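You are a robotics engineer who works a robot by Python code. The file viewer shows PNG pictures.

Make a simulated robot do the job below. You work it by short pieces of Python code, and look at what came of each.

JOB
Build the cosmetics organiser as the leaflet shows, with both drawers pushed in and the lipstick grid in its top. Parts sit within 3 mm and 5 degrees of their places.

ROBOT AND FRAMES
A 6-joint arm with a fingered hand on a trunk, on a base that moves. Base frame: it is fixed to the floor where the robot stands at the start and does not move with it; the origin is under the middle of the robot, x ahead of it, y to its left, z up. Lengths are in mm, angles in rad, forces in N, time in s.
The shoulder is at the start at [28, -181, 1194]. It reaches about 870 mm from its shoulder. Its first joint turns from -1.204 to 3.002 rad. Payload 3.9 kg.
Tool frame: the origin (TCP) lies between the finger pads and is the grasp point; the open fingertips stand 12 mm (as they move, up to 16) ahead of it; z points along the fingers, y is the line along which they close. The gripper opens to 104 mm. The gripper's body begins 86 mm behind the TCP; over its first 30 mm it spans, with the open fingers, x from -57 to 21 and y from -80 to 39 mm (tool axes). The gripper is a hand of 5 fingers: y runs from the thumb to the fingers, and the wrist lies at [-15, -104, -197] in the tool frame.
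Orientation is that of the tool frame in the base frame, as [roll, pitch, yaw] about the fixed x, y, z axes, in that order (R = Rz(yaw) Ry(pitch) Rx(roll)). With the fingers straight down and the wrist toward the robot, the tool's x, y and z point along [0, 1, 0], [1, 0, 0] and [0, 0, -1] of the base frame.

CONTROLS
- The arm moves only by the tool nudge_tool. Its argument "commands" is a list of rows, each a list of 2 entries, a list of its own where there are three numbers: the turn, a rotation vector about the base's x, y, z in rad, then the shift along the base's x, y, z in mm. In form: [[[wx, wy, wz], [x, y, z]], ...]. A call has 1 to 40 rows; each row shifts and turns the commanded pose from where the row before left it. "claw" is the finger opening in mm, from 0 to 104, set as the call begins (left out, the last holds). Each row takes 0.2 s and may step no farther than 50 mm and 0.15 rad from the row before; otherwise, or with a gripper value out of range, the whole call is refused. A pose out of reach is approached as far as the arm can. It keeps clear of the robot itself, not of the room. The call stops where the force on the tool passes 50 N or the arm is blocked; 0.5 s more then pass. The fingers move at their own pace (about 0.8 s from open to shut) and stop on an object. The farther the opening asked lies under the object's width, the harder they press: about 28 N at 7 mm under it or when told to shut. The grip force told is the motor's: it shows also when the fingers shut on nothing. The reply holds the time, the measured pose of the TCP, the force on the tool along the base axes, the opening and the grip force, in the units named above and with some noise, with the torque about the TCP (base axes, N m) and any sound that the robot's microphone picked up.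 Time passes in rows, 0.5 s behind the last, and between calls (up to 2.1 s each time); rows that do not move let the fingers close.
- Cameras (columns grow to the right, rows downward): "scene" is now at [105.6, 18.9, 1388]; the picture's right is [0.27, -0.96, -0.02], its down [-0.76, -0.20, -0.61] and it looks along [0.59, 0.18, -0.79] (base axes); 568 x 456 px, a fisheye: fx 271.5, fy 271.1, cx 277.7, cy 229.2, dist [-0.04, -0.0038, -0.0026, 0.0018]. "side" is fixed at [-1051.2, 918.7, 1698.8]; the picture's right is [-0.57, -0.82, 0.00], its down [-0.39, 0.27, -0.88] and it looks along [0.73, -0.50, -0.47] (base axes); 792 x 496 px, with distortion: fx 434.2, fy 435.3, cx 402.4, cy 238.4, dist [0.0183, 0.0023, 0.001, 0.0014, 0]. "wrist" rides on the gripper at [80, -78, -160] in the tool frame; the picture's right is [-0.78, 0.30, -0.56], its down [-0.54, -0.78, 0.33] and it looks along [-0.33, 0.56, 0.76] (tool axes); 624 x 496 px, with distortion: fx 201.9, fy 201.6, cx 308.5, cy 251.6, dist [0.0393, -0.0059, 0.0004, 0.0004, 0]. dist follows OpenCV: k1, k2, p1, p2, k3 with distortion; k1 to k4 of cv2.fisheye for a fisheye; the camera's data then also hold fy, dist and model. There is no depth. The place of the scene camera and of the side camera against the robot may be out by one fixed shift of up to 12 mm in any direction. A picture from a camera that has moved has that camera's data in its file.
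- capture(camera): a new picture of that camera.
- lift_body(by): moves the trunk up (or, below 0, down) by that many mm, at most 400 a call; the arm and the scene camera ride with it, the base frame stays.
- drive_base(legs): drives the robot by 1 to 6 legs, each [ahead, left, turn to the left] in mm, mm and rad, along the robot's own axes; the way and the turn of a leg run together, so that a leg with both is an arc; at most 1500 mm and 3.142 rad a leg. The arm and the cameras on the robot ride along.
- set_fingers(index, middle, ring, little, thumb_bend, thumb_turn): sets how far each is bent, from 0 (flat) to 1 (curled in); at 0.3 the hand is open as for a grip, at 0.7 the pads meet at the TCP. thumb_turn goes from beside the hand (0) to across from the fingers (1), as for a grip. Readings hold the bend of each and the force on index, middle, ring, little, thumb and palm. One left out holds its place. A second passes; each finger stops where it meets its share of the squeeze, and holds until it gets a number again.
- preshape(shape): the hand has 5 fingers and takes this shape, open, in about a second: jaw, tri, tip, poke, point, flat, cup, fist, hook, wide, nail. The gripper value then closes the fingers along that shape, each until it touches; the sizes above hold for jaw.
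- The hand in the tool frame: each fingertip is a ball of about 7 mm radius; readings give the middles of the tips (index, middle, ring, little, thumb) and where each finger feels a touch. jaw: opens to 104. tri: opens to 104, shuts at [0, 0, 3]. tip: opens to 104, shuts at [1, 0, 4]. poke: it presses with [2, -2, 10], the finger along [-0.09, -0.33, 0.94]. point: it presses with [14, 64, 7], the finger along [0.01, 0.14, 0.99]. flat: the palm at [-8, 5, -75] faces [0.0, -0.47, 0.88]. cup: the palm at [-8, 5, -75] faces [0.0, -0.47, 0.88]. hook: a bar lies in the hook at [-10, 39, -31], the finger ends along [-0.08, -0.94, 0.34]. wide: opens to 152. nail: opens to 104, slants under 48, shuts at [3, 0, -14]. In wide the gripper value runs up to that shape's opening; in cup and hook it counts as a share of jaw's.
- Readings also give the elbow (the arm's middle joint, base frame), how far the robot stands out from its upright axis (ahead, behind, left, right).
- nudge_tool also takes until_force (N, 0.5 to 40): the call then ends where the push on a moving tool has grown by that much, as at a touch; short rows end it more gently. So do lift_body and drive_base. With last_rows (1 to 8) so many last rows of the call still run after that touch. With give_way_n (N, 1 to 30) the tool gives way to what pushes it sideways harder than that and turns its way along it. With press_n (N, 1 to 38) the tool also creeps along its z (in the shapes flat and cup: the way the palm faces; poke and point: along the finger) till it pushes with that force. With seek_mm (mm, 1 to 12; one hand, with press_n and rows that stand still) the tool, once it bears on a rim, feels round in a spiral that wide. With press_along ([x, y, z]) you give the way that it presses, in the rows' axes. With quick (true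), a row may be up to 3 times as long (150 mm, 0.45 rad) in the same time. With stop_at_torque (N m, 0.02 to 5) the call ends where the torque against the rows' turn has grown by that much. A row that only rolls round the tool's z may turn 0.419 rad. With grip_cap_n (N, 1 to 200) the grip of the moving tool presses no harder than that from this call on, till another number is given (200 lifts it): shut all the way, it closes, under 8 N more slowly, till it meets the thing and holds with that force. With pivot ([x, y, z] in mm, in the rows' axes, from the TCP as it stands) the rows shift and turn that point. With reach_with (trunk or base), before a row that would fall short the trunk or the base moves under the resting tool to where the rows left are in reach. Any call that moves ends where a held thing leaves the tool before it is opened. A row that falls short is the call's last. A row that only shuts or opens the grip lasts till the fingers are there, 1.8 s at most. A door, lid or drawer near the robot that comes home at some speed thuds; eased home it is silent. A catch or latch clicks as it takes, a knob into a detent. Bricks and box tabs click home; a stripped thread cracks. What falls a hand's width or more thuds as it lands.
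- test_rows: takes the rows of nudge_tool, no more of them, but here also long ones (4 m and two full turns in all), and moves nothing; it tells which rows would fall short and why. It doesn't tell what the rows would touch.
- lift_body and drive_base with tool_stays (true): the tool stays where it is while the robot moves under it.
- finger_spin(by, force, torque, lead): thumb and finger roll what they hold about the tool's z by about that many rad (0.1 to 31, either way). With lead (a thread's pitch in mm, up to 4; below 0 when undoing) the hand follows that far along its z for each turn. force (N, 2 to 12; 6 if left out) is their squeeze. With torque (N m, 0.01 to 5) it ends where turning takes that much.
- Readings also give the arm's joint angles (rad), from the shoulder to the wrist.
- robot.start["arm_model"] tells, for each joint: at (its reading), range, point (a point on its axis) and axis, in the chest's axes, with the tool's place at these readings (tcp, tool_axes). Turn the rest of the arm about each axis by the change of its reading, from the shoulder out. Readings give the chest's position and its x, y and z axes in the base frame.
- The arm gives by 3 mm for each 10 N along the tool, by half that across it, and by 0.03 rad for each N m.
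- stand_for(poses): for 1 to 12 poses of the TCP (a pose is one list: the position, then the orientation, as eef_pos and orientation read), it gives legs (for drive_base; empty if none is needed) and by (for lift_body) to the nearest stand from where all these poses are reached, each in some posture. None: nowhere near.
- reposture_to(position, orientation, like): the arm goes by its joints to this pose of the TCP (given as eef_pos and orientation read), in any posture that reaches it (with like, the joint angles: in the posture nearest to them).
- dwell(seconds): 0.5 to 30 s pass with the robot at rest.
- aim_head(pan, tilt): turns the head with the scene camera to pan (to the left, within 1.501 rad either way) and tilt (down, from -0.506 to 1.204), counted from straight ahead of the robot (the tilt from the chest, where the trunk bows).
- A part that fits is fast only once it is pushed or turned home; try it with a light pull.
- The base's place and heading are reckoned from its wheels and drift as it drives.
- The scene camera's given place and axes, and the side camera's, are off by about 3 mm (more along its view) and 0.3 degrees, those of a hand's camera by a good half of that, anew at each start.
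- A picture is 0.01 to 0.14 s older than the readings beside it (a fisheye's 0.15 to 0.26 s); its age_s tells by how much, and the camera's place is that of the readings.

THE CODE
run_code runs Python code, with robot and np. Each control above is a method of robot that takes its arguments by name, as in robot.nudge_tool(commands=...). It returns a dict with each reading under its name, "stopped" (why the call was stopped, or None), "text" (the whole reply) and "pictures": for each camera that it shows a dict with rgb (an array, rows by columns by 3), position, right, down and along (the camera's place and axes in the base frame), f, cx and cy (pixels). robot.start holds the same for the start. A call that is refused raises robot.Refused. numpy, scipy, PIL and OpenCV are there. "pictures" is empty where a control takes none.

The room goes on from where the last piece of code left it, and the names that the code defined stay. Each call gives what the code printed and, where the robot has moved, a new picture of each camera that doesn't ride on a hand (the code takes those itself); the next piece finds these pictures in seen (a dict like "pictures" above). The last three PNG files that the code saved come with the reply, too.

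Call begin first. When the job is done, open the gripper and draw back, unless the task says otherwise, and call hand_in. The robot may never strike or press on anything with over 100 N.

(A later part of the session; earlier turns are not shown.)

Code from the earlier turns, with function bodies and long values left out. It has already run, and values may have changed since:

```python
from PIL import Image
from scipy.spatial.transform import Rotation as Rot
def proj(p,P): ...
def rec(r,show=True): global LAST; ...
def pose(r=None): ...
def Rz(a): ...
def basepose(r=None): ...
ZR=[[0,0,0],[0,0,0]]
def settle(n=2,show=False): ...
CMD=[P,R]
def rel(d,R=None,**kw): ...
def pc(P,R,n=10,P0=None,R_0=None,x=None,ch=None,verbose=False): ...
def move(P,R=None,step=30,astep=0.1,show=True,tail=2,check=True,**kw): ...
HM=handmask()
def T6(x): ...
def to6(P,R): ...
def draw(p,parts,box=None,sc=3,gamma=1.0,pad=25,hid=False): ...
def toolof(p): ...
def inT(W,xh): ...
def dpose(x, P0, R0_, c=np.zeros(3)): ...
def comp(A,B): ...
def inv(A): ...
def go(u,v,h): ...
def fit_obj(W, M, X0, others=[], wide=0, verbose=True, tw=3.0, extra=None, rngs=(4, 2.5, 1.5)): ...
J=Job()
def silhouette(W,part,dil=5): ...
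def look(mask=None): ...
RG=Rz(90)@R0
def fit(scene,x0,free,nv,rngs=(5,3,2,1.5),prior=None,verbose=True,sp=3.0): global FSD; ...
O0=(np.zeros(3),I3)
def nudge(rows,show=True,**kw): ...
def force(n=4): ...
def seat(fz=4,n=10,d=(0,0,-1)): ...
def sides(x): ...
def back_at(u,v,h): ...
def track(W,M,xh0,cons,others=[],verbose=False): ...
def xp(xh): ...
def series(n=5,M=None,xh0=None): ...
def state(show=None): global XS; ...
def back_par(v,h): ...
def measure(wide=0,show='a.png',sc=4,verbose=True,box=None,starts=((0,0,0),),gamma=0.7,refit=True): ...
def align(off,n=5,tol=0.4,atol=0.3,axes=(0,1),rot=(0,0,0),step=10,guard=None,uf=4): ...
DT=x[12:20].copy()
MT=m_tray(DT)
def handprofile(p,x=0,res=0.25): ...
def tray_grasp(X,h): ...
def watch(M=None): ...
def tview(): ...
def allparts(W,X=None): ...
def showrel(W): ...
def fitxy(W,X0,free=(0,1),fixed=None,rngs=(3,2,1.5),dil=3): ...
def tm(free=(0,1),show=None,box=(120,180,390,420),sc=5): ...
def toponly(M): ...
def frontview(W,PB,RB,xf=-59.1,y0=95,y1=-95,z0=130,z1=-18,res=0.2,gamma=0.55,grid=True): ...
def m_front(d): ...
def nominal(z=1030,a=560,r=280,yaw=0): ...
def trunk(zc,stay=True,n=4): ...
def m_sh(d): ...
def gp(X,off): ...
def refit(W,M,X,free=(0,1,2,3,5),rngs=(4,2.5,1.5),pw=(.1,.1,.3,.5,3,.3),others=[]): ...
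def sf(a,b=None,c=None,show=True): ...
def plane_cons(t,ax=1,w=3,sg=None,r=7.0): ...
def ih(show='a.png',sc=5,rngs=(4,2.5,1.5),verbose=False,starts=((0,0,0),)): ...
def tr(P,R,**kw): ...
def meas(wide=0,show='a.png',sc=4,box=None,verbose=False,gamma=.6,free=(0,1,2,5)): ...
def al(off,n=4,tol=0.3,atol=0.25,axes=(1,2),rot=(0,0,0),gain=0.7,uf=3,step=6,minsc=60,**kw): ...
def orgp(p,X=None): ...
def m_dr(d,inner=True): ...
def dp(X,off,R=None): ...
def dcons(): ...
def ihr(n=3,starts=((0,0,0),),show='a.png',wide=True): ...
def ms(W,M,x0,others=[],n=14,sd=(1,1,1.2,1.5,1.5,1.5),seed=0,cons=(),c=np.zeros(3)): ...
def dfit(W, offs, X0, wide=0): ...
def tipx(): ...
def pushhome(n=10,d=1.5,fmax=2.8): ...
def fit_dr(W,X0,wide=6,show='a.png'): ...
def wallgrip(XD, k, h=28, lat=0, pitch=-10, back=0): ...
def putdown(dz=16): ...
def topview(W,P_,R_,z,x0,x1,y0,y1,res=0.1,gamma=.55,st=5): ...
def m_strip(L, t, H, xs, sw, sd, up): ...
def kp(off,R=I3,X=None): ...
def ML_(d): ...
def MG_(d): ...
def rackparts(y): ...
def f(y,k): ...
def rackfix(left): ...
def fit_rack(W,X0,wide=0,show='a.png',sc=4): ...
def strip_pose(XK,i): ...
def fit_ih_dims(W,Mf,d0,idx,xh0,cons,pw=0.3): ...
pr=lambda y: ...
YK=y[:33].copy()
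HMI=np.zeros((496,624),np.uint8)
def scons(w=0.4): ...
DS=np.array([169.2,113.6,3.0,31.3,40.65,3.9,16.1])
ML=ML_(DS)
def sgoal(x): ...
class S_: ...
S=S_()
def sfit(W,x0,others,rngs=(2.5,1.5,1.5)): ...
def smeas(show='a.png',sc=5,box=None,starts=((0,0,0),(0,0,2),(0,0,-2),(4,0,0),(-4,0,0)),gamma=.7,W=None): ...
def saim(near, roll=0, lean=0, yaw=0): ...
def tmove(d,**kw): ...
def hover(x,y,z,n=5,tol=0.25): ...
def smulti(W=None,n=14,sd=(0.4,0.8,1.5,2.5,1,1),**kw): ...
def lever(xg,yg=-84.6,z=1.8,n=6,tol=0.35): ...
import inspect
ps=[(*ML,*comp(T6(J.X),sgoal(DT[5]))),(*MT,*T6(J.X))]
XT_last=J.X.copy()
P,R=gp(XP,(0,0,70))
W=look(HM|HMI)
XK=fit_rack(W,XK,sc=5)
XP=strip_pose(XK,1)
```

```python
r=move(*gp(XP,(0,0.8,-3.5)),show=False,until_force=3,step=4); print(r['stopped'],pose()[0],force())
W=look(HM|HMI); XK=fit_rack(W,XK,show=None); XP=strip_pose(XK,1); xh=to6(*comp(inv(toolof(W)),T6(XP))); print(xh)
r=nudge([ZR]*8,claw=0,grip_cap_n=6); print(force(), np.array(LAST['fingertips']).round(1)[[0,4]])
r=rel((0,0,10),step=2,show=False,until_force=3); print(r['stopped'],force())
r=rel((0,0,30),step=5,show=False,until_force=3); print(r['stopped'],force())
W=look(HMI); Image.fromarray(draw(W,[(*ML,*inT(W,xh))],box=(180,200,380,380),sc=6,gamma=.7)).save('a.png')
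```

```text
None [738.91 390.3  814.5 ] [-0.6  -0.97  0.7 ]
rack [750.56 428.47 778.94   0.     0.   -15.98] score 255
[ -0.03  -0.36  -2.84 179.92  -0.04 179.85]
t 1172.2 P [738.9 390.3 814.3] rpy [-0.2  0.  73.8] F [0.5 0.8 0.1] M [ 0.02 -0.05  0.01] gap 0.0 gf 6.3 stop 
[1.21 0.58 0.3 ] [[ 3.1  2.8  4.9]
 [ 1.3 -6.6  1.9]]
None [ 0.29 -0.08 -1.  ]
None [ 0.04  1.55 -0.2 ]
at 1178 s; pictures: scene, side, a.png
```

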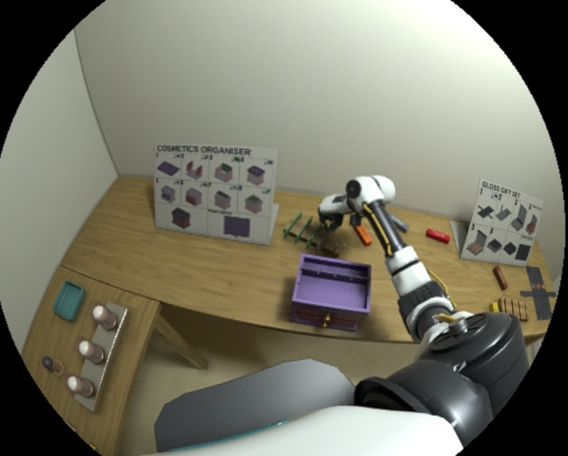

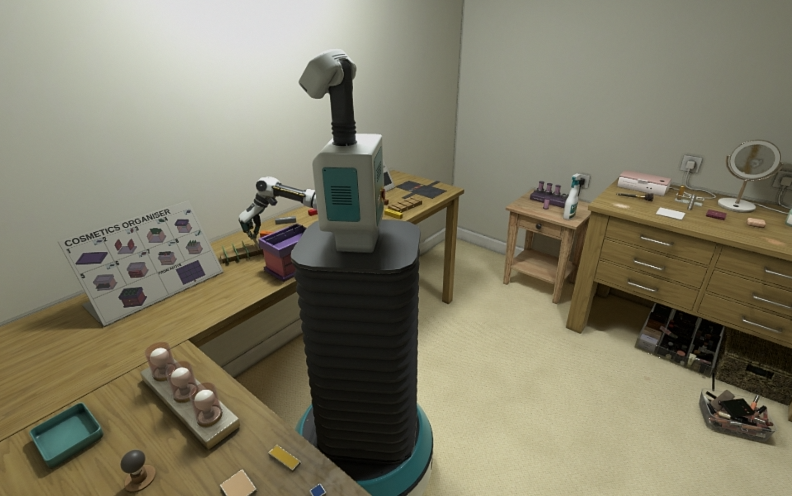

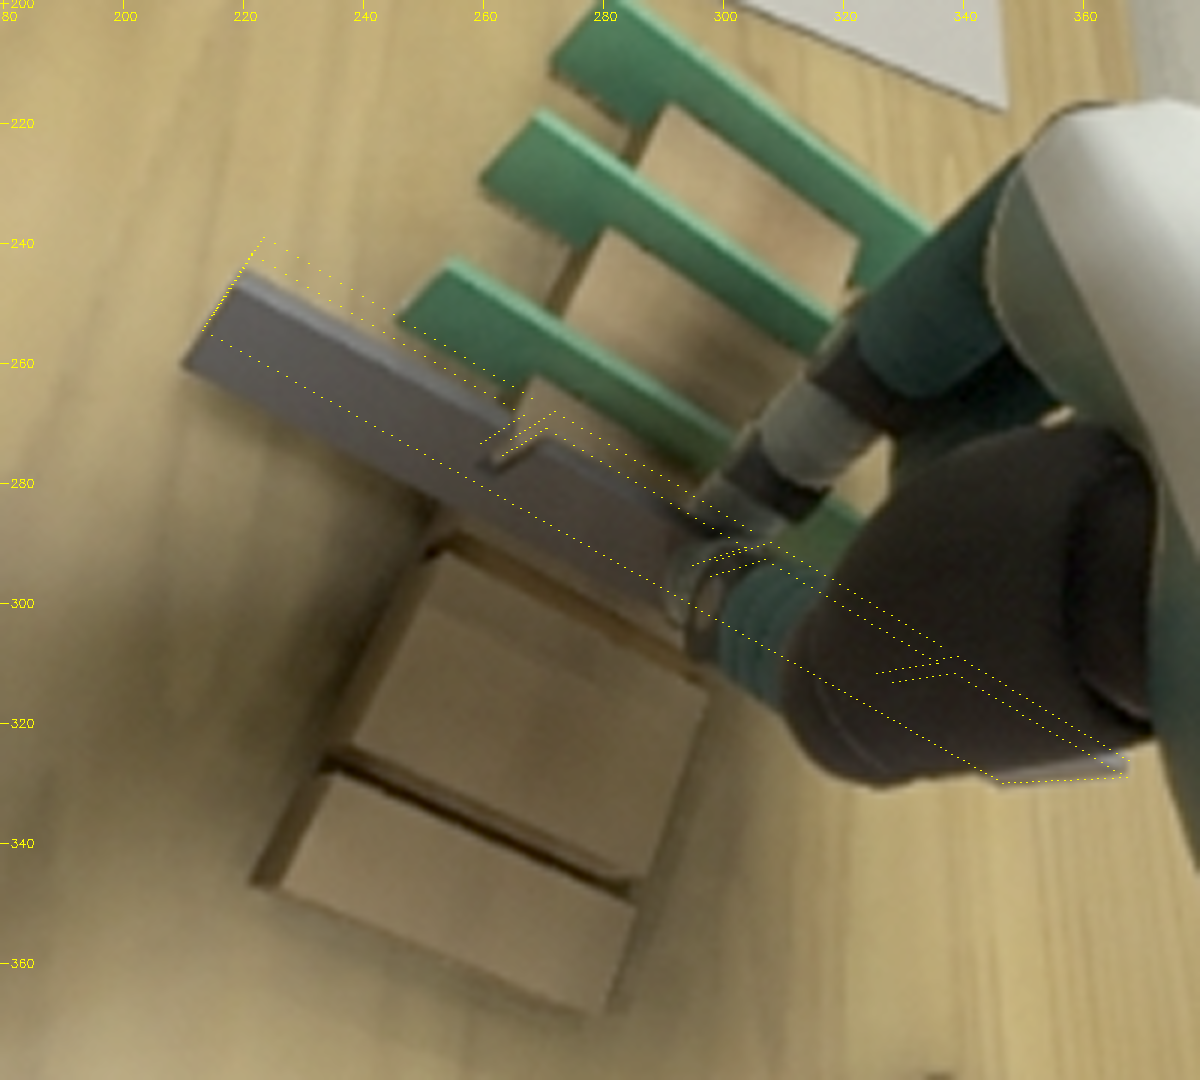

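```python
LEFT=[2,3,4]
P=CMD[0].copy(); P[2]=1010; move(P,show=False,step=15)
move(*nominal(1010),show=False,step=20,astep=0.06); go(-40,455,18); print(basepose())
XG=-DT[5]; J.goal=sgoal(XG); J.X=XT_last.copy(); J.xh=np.array([0.8,-2.3,-2.0,179,0,181.5]); S.contact=[]; S.z0=-2.2; S.r0=0; S.wz=0.3; S.wr=0.15
P,R=saim((XG,83,50),roll=2); print(pc(P,R), P)
move(P,R,show=False,step=15,astep=0.06); settle(2)
W=look(J.mask); W2=dict(W); W2['mask']=J.mask|silhouette(W,(*J.M,*inT(W,J.xh)),21)
J.fixed=[(MT,O0),(ML,sgoal(DT[5]))]
J.X=fit_obj(W2,J.fixed,J.X,wide=20,tw=20,verbose=False); print(J.X)
smulti(W=W,sc=6)
```

```text
t 1186.9 P [ 580.7  363.4 1009.6] rpy [ 0.   0.1 18.3] F [ 0.7  0.5 -1. ] M [0.02 0.02 0.01] gap 0.0 gf 5.6 stop 
base [-36.3 449.   17.5]
(np.float64(-36.30094061888998), np.float64(448.93868368651846), np.float64(17.53250853100319))
{'err': 0.19, 'mar': 0.26, 'sv': 97.47, 'ez': 990.15, 'x': array([ 0.37,  0.06,  2.04, -0.11, -1.75,  0.16]), 'elbow': array([172., 311., 990.])} [ 507.1   345.45 1003.25]
[522.51 348.59 919.56   0.     0.     3.24]
t 1189.8 xh [  -0.4   -2.2   -0.9 -176.4   -0.8 -178.3] sc 48 350 near [-15.1   81.28  51.71] far [-15.75 -87.88  54.99] lean 4.4
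[47, 47, 47, 46, 46, 46, 46, 46, 45, 44, 43, 42, 39, 36]
t 1189.8 xh [  -0.4   -2.3   -1.1 -176.    -0.8 -178.3] sc 46 358 near [-15.    81.28  51.96] far [-15.68 -87.89  55.27] lean 4.8
at 1190 s; pictures: scene, side, a.png
```

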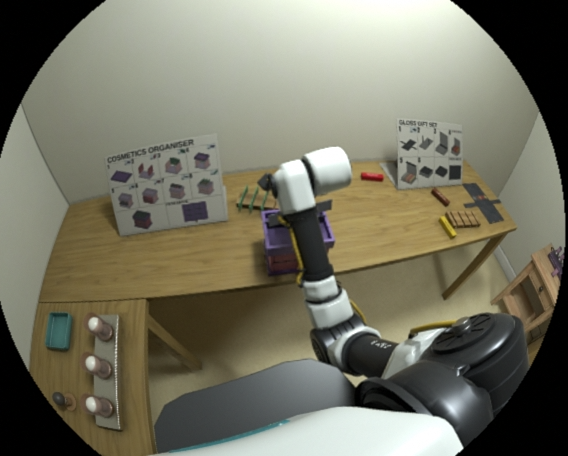

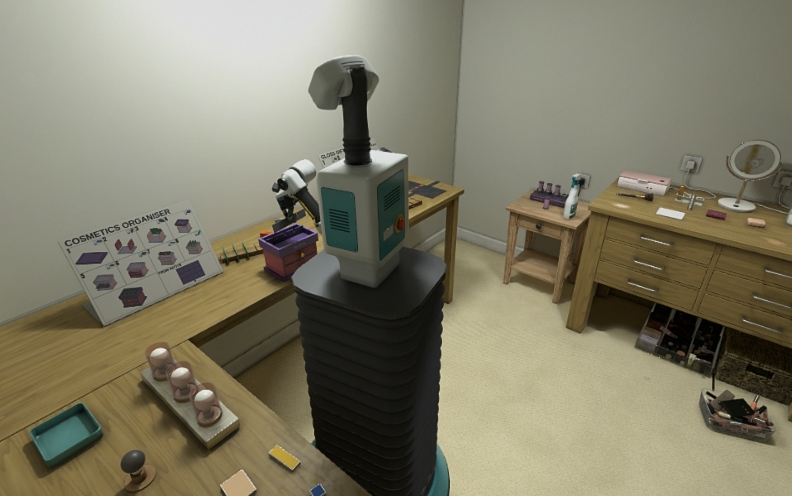

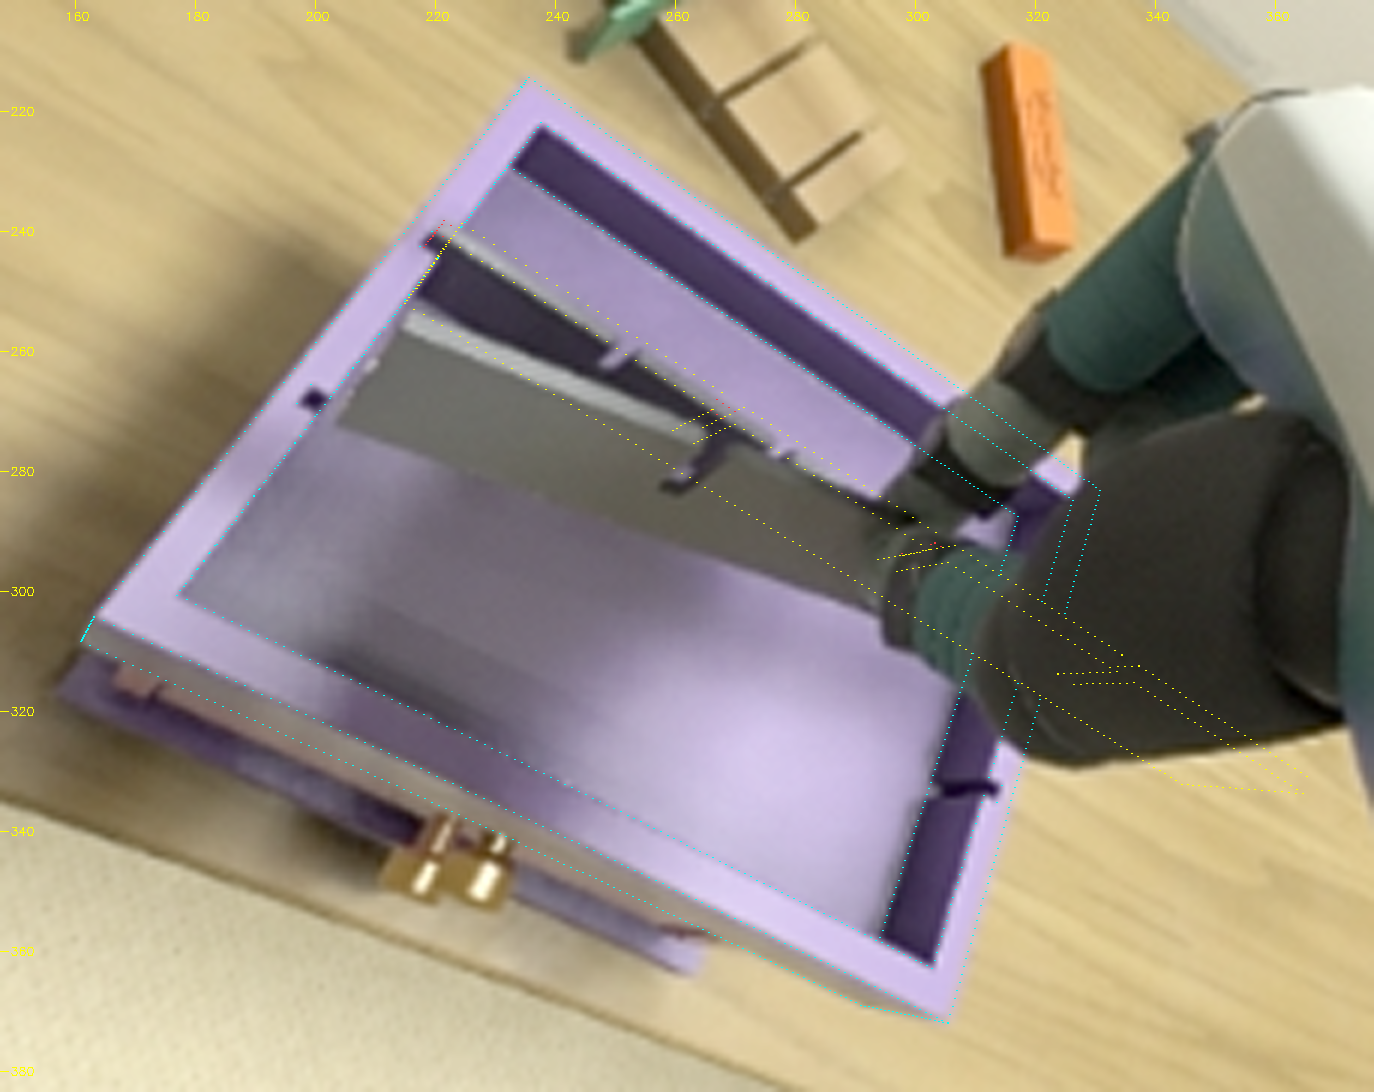

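```python
from scipy.optimize import least_squares
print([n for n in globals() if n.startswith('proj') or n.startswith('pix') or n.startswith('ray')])
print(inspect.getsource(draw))
Image.fromarray(draw(J.W,[],box=(190,235,320,320),sc=10,gamma=.7)).save('a.png')
```

```text
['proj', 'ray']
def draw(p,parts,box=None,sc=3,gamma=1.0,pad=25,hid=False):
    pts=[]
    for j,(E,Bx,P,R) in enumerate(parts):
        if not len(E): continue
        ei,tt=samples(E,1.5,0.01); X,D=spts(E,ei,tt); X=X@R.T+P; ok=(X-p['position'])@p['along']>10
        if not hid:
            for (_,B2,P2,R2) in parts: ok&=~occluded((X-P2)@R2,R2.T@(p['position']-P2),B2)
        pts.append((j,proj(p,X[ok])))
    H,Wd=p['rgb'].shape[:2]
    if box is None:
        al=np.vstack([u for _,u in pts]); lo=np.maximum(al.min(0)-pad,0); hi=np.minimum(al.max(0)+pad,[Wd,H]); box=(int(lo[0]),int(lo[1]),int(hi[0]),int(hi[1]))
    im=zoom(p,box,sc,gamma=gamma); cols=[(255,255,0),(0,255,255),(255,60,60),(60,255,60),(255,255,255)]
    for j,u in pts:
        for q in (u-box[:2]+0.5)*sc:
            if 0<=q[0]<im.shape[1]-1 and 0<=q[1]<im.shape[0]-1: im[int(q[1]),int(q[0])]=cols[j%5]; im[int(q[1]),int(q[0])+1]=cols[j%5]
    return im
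at 1190 s; pictures: a.png
```

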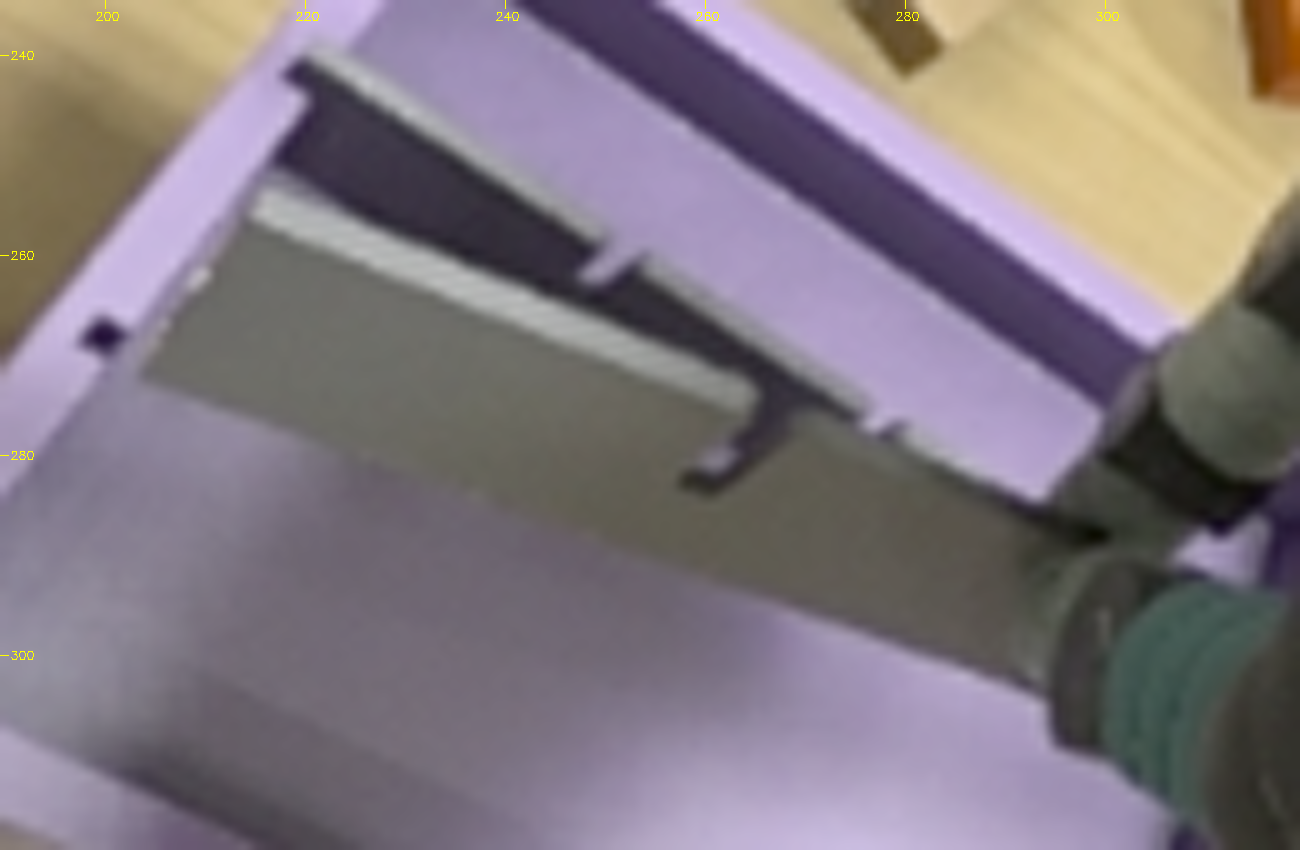

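```python
W=J.W
def pnp(W,pts,x0,line=None):
    P,R=toolof(W)
    def res(x):
        p,r=dpose(x,*T6(x0)); X=np.array([q for q,_ in pts],float)@(R@r).T+P+R@p
        e=(proj(W,X)-np.array([u for _,u in pts])).ravel()
        if line is not None:
            Q=proj(W,np.array(line[0],float)@(R@r).T+P+R@p); d=Q[1]-Q[0]; n=np.array([-d[1],d[0]])/np.linalg.norm(d); e=np.r_[e,(np.array(line[1])-Q[0])@n]
        return np.r_[e,x[:3]*0.3,x[3:]*0.03]
    o=least_squares(res,np.zeros(6)); print(o.fun.round(1)); return to6(*dpose(o.x,*T6(x0)))
L2=DS[0]/2
pts=[((-L2,-1.5,0),(214,255.7)),((-L2,-1.5,-31.3),(203.2,272.3)),((-40.65-1.95,-1.5,0),(264,276.3)),((-40.65-1.95,-1.5,-16.1),(257,283))]
x=pnp(W,pts,np.array([0.5,-2.3,-1.5,180,0,180]),line=([(-30,-1.5,-31.3),(0,-1.5,-31.3)],[(280,299)])); print(x)
J.xh=x; S.r0=x[4]; S.wr=0.05; smulti(W=W,sc=6,pre=False)
```

```text
[-0.2  0.3  0.2 -0.2  0.5 -0.2 -0.6 -0.2 -0.3 -0.1  0.3 -0.2  0.3  0.  -0.3]
[ -0.31  -1.    -2.66 171.06  -0.71 171.08]
[75, 75, 75, 75, 75, 75, 75, 75, 75, 75, 75, 75, 58, 58]
t 1189.8 xh [ -0.6  -1.   -3.  170.8  -1.7 170.6] sc 74 352 near [-37.38  79.25  55.19] far [ -5.34 -86.89  56.21] lean -8.8
at 1190 s; pictures: a.png
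```

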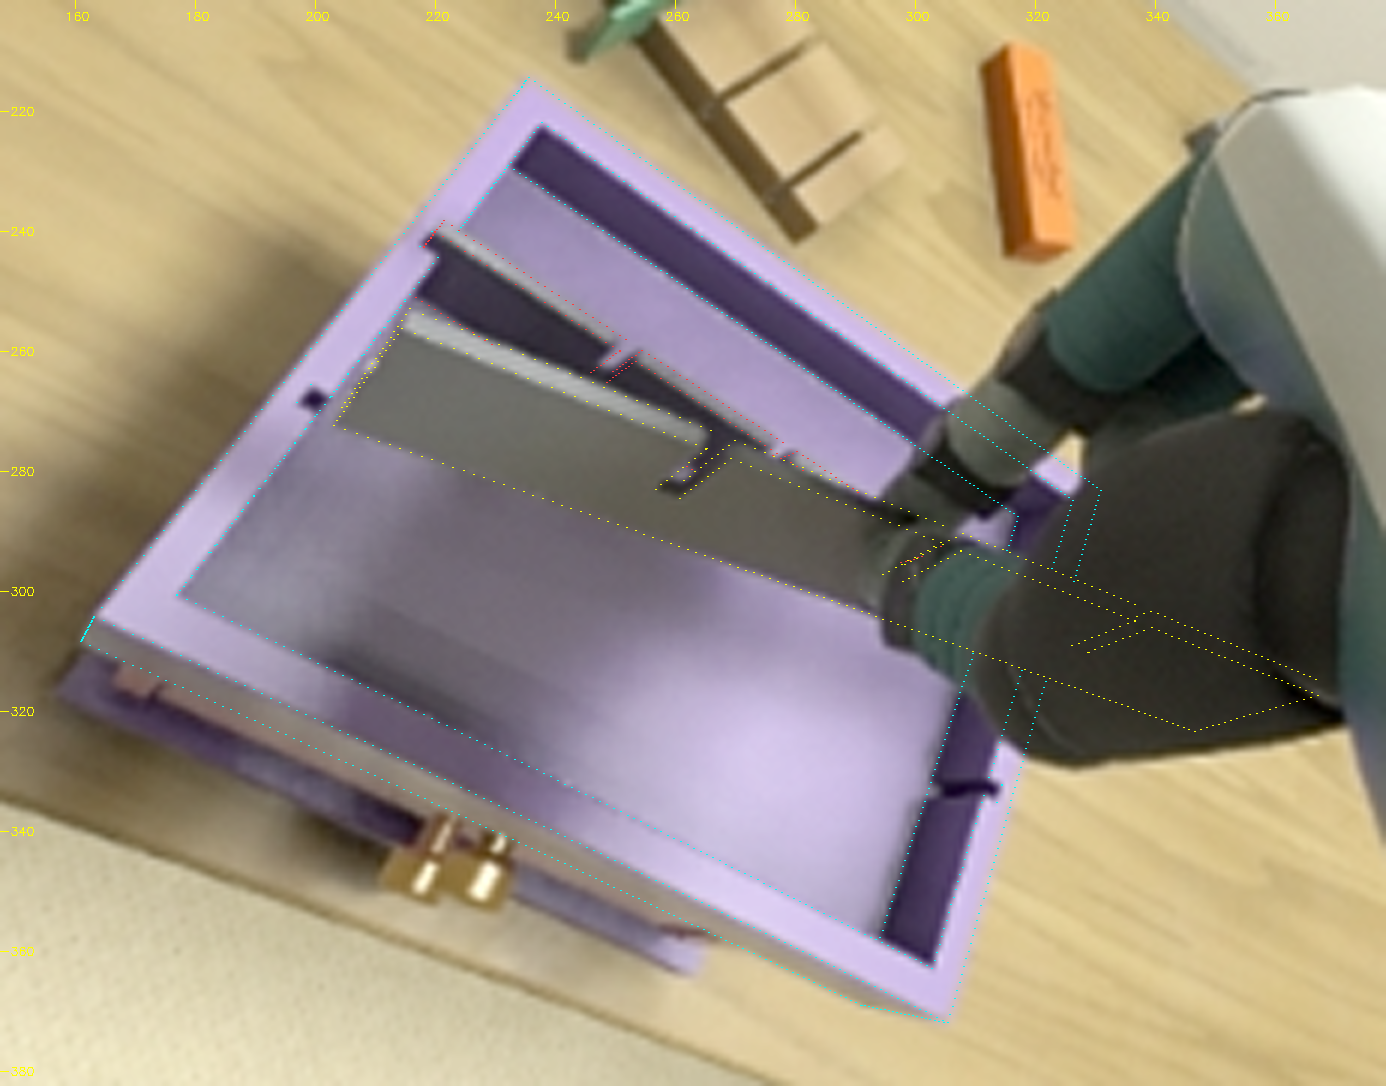

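```python
S.z0=-2.6; S.r0=-1.2; S.wz=0.3; S.wr=0.15
P,R=saim((XG,83,30),roll=3.5); print(pc(P,R), P)
move(P,R,show=False,step=10,astep=0.04); smeas(show=None)
P,R=saim((XG,83,10),roll=3.5)
move(P,R,show=False,step=6,astep=0.04,until_force=3); smeas(box=(160,225,380,360),sc=6)
```

```text
{'err': 0.19, 'mar': 0.28, 'sv': 99.36, 'ez': 976.88, 'x': array([ 0.25, -0.1 ,  2.02, -0.43, -1.49,  0.24]), 'elbow': array([121., 351., 977.])} [504.9  348.18 983.21]
t 1191.7 xh [ -0.5  -1.   -2.8 171.2  -2.1 170.7] sc 79 407 near [-19.13  84.22  30.57] far [-20.18 -84.67  40.65] lean 0.6
t 1193.2 xh [ -0.5  -1.3  -3.5 171.3  -2.  170.9] sc 84 385 near [-19.94  82.07  10.35] far [-19.89 -86.82  20.5 ] lean 0.2
at 1193 s; pictures: scene, side, a.png
```

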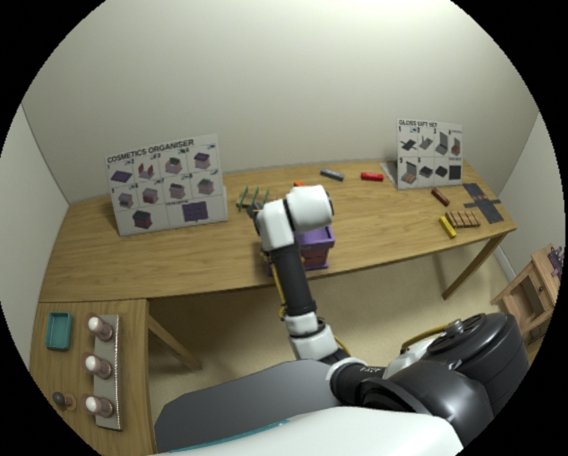

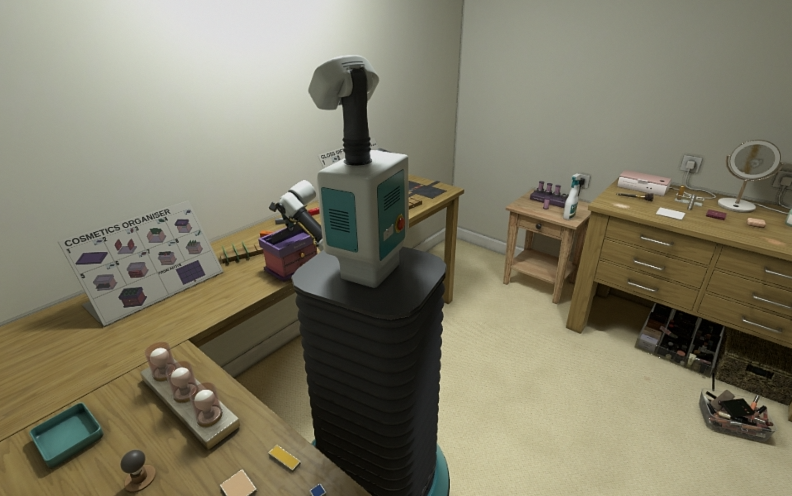

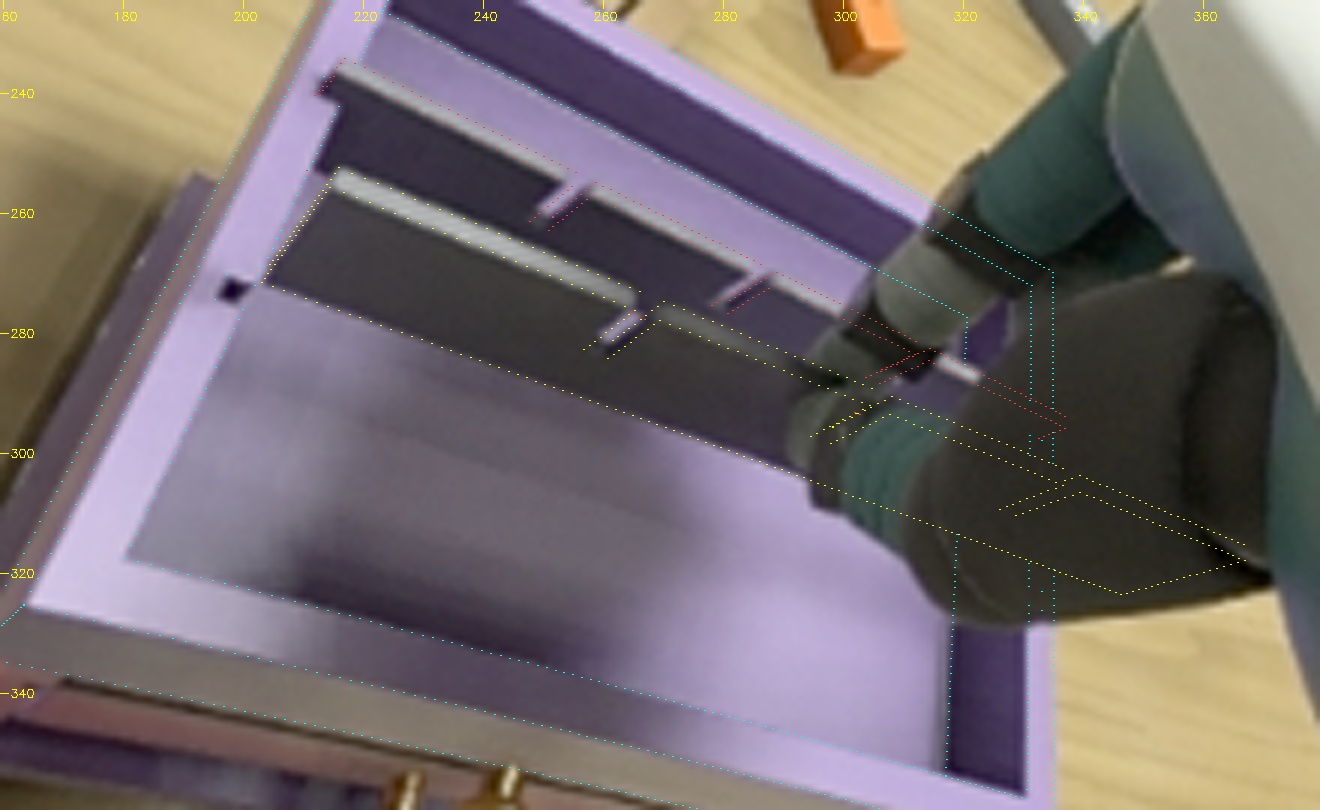

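```python
ok=hover(XG+0.15,83,2.0,n=6); print(ok)
if ok:
    tmove((0,0,-4.5),step=1.5); smeas(box=(180,240,260,300),sc=14); print(force())
```

```text
t 1194.5 xh [ -0.5  -1.2  -3.4 171.   -0.9 171.3] sc 82 366 near [-19.01  82.56   1.79] far [-20.65 -86.13  14.91] lean -0.0
True
t 1195.7 xh [ -0.4  -1.4  -3.9 171.1  -0.9 171. ] sc 79 364 near [-18.18  82.37  -2.49] far [-19.09 -86.3   10.94] lean 0.0
[-0.43  0.65  0.2 ]
at 1197 s; pictures: scene, side, a.png
```

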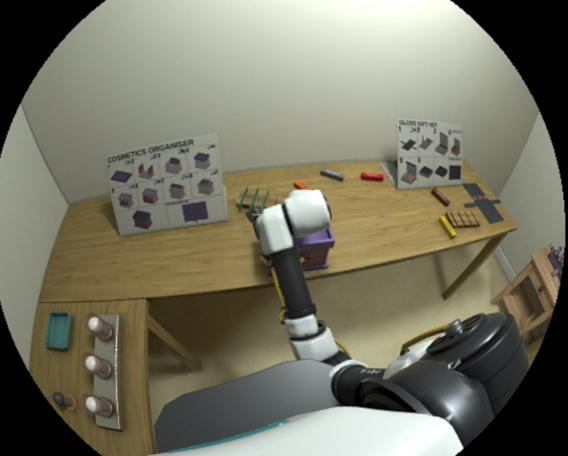

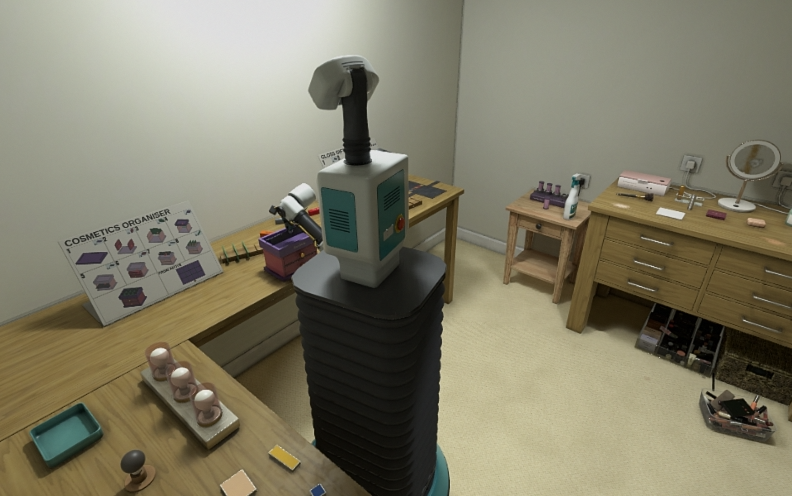

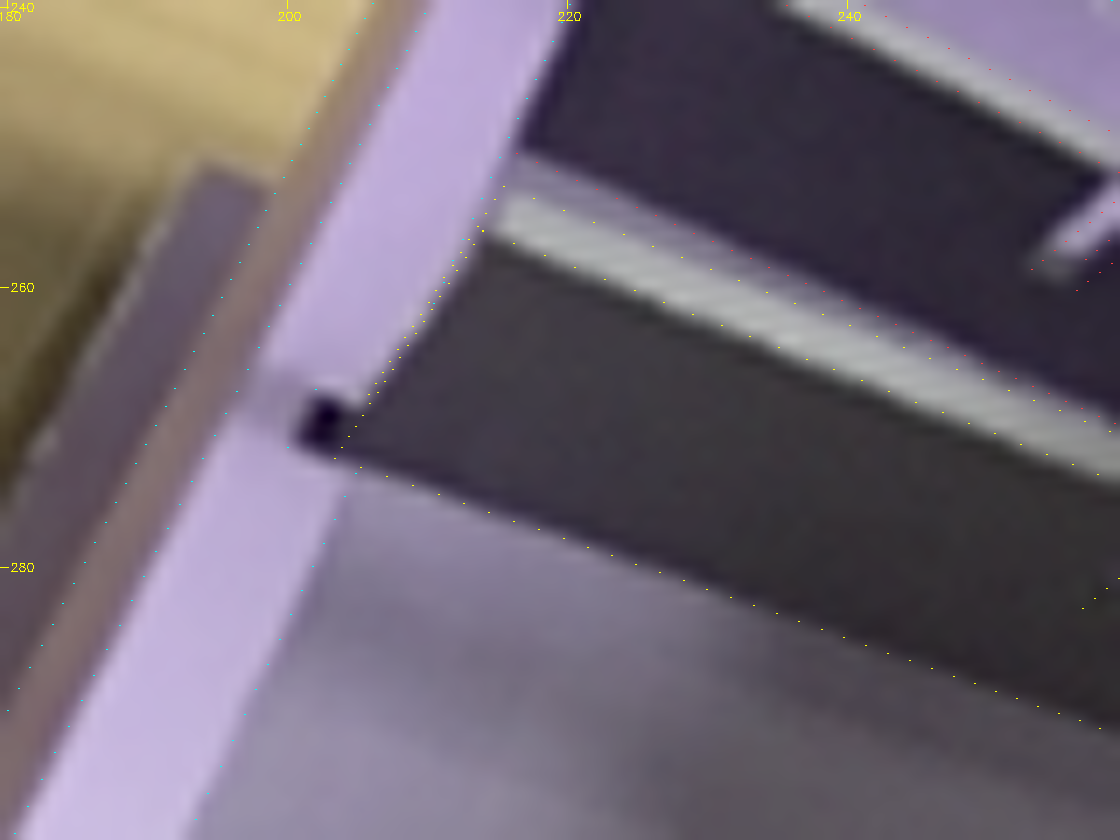

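```python
tmove((-0.3,1.2,-5.0),step=1.5); smeas(show=None); print(force())
for i in range(2):
    r=move(CMD[0].copy(),Rz(4.5)@CMD[1],astep=0.02,show=False,until_force=3); print(r['stopped'])
    J.xh[5]+=3.5; smulti(n=8,box=(160,225,380,360),sc=6); print(force())
```

```text
t 1198.0 xh [ -0.5  -0.8  -3.  170.9  -0.6 171.3] sc 82 363 near [-17.85  83.24  -8.92] far [-19.7  -85.36   5.18] lean -0.2
[-0.49 -0.59 -0.1 ]
None
t 1200.3 xh [ -0.3  -0.6  -2.3 171.   -0.1 174.9] sc 79 349 near [-18.58  83.24  -8.17] far [-18.95 -85.4    5.55] lean 0.5
[80, 79, 79, 78, 78, 77, 77, 61]
t 1200.3 xh [ -0.4  -0.3  -1.6 171.   -0.7 174.6] sc 77 351 near [-18.77  83.49  -7.92] far [-17.98 -85.28   3.99] lean 0.4
[-0.82  0.76 -0.4 ]
None
t 1202.6 xh [ -0.2  -0.8  -2.1 171.6  -0.5 178.6] sc 99 316 near [-19.23  84.72  -7.01] far [-16.11 -84.14   3.24] lean 1.2
[98, 98, 98, 98, 98, 98, 98, 89]
t 1202.6 xh [ -0.2  -0.8  -2.1 171.6  -0.5 178.6] sc 99 315 near [-19.22  84.72  -7.03] far [-16.11 -84.14   3.26] lean 1.2
[-0.46 -1.22 -0.8 ]
at 1204 s; pictures: scene, side, a.png
```

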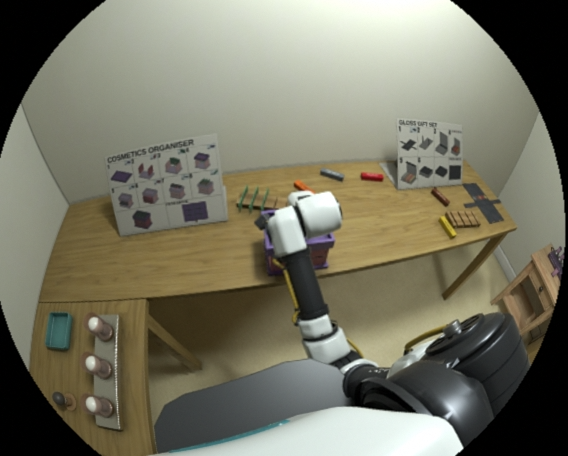

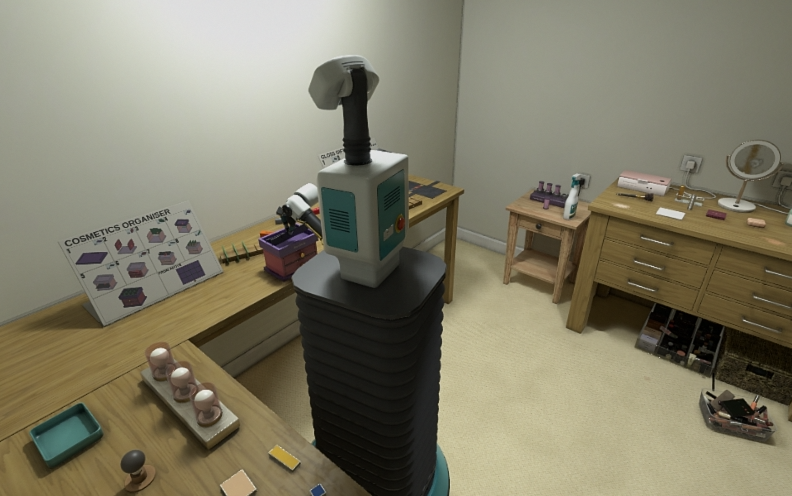

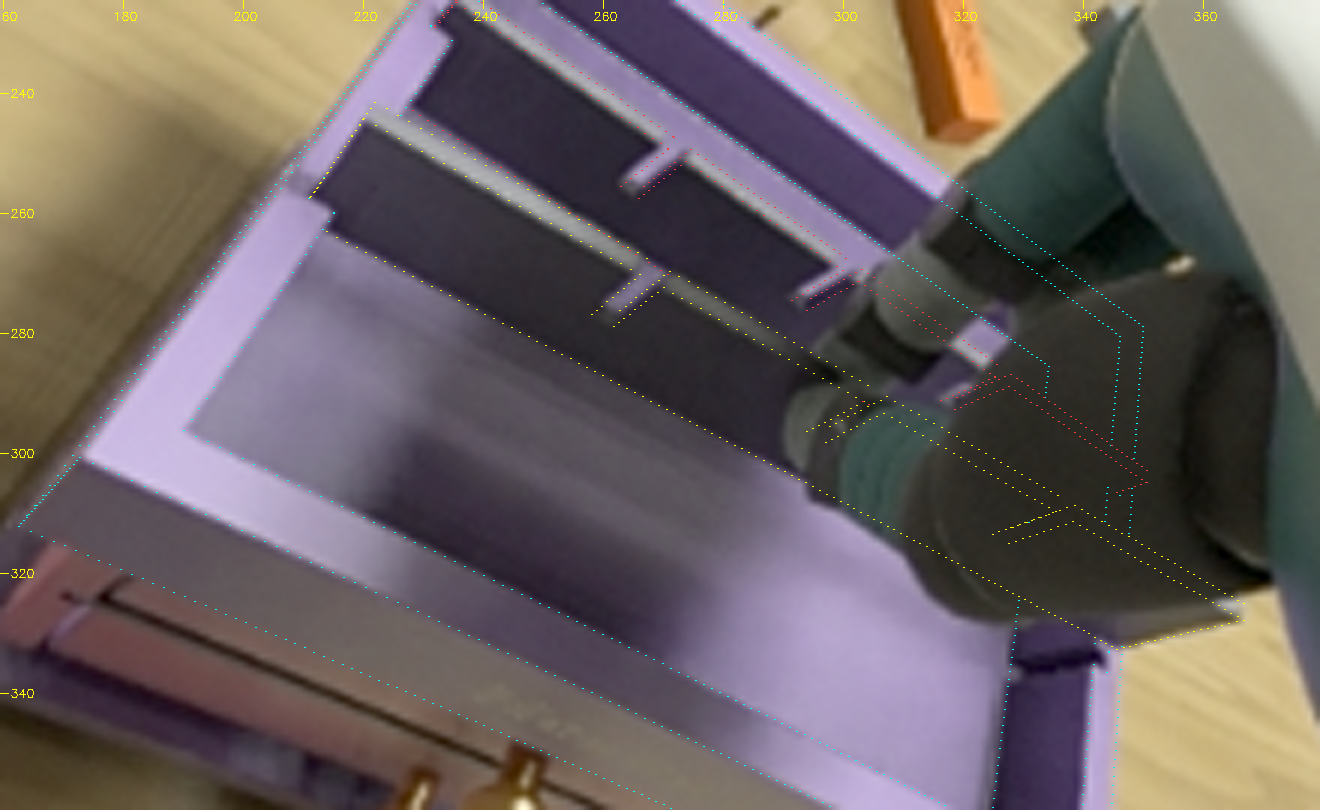

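```python
ok=lever(XG+0.5,-84.3,2.0,n=5,tol=0.35); print(ok, force())
smeas(box=(300,300,390,360),sc=14)
```

```text
t 1204.3 xh [  -0.3   -0.8   -2.3  169.3   -0.4 -179.9] sc 103 317 near [-19.34  84.52  -6.9 ] far [-20.85 -84.39   2.79] lean -1.0
t 1205.1 xh [ -0.4  -0.7  -2.4 168.8  -1.3 179.7] sc 104 312 near [-19.39  84.8   -7.55] far [-19.45 -84.24  -0.15] lean -1.6
t 1205.9 xh [ -0.3  -0.4  -2.  168.4  -0.3 179.3] sc 101 319 near [-19.04  83.3   -7.82] far [-18.31 -85.57   2.62] lean -2.0
t 1207.1 xh [ -0.3  -1.9  -2.2 171.4  -0.5 179.3] sc 101 309 near [-18.96  84.64  -7.82] far [-18.   -84.27   2.15] lean 1.0
t 1207.8 xh [ -0.4  -3.2  -2.  176.4  -0.  179.4] sc 105 316 near [-18.31  84.6   -8.15] far [-17.93 -84.23   3.13] lean 6.0
False [ 0.77 -1.27  0.3 ]
t 1208.7 xh [ -0.2  -3.4  -2.1 176.8  -0.1 179.3] sc 107 317 near [-18.43  84.66  -7.95] far [-17.89 -84.18   3.01] lean 6.4
at 1209 s; pictures: scene, side, a.png
```

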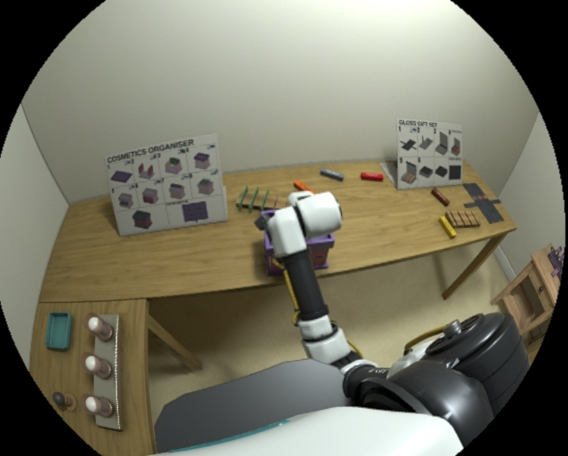

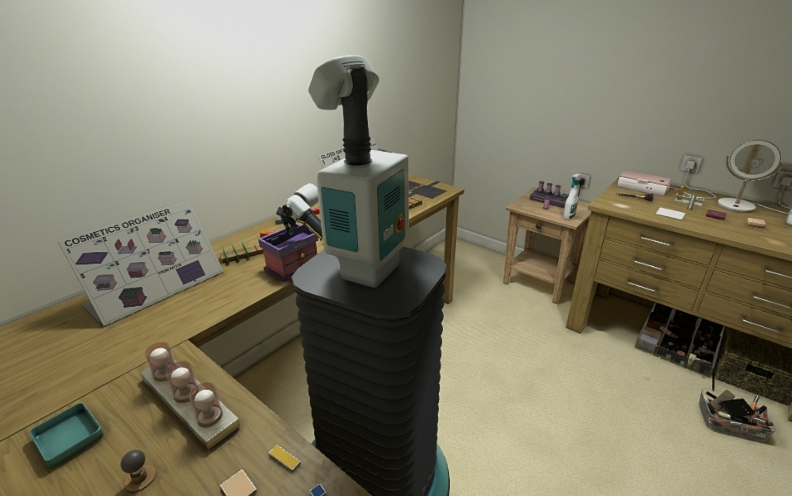

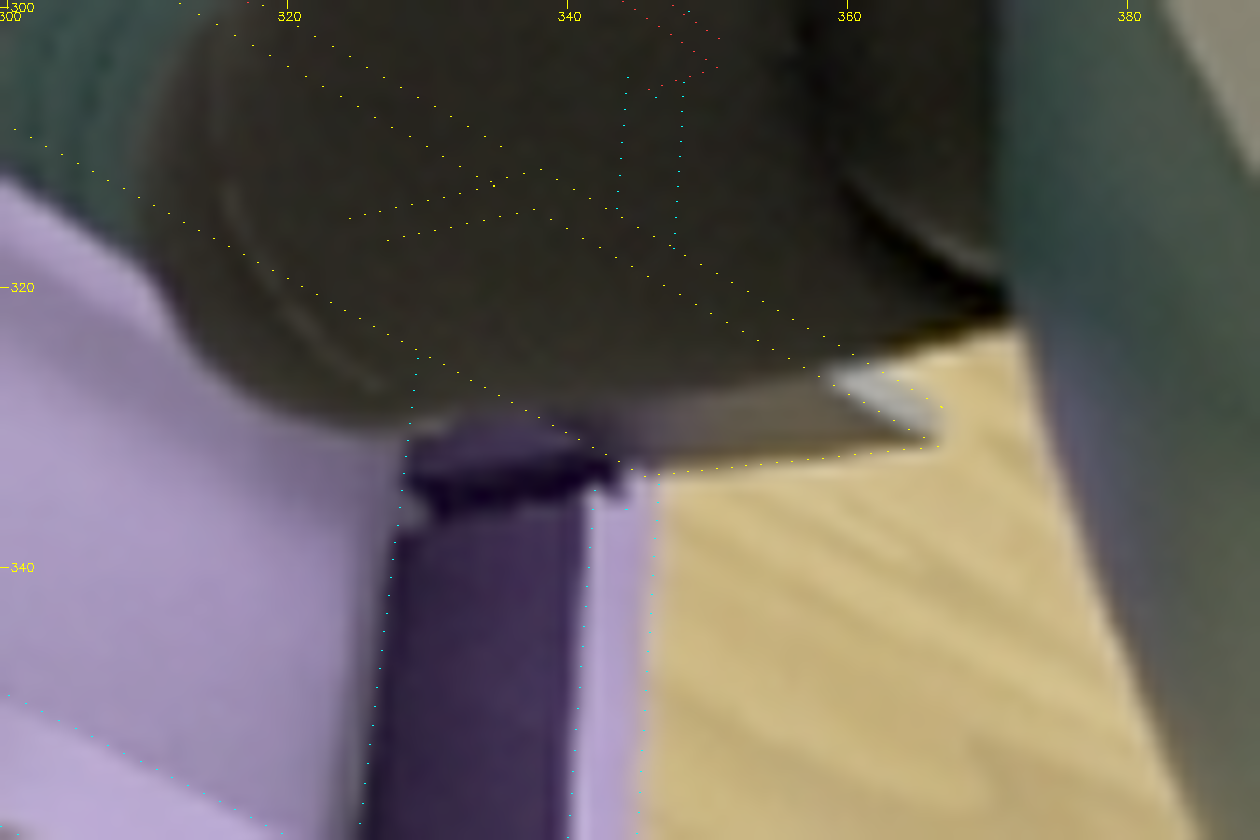

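```python
def unlean(fr=0.7):
    # turn the hand about the strip's bottom edge
    Pt,Rt=T6(J.X); ax=Rt@S.r[:,0]; c=Pt+Rt@(S.A+S.B)/2
    dR=Rot.from_rotvec(-np.radians(S.tilt*fr)*ax).as_matrix()
    return move(c+dR@(CMD[0]-c),dR@CMD[1],step=1.5,astep=0.03,show=False,until_force=3)
smeas(show=None)
if abs(S.tilt)>3: unlean(); smeas(show=None)
for i in range(6):
    e=np.array([XG+0.5,-84.3,1.8])-S.B
    if abs(e[0])<0.4 and abs(e[1])<0.6 and e[2]>-1.5:
        tmove((e[0]*0.4,0,-2.5),step=1.5); print('lowered'); break
    tmove(np.clip(e*[0.35,0.5,0.5],-2,2)); smeas(show=None)
smeas(box=(300,300,390,360),sc=14); print(force())
```

```text
t 1208.7 xh [ -0.2  -3.4  -2.1 176.8  -0.1 179.4] sc 107 317 near [-18.4   84.65  -8.02] far [-17.9  -84.19   3.  ] lean 6.4
t 1209.9 xh [ -0.1  -3.5  -2.3 177.4  -0.2 178.6] sc 98 310 near [-18.98  84.53  -7.96] far [-16.06 -84.22   4.02] lean 2.7
t 1210.7 xh [ -0.3  -3.5  -2.  177.5  -0.6 179.3] sc 102 317 near [-18.88  84.56  -8.19] far [-17.96 -84.31   2.36] lean 2.9
t 1211.5 xh [ -0.3  -3.6  -2.2 177.5  -0.9 179.4] sc 101 314 near [-19.09  84.69  -7.84] far [-18.18 -84.24   1.71] lean 2.9
t 1212.3 xh [ -0.5  -3.8  -2.4 178.   -1.3 180. ] sc 101 310 near [-19.23  84.89  -7.39] far [-20.1  -84.11   0.85] lean 3.4
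t 1213.1 xh [ -0.4  -3.6  -2.2 177.7  -0.7 179.4] sc 102 311 near [-19.    84.67  -8.03] far [-18.13 -84.23   1.89] lean 3.0
t 1213.9 xh [ -0.3  -3.7  -2.3 177.7  -0.9 179.4] sc 101 314 near [-19.23  84.73  -7.64] far [-18.19 -84.21   1.77] lean 3.0
t 1214.7 xh [ -0.3  -3.6  -2.3 177.7  -0.9 179.4] sc 102 314 near [-19.22  84.72  -7.66] far [-18.2  -84.22   1.82] lean 3.0
t 1214.7 xh [ -0.3  -3.7  -2.4 177.7  -0.9 179.4] sc 101 313 near [-19.22  84.73  -7.62] far [-18.18 -84.21   1.8 ] lean 3.0
[ 0.07 -0.12 -0.4 ]
at 1216 s; pictures: scene, side, a.png
```

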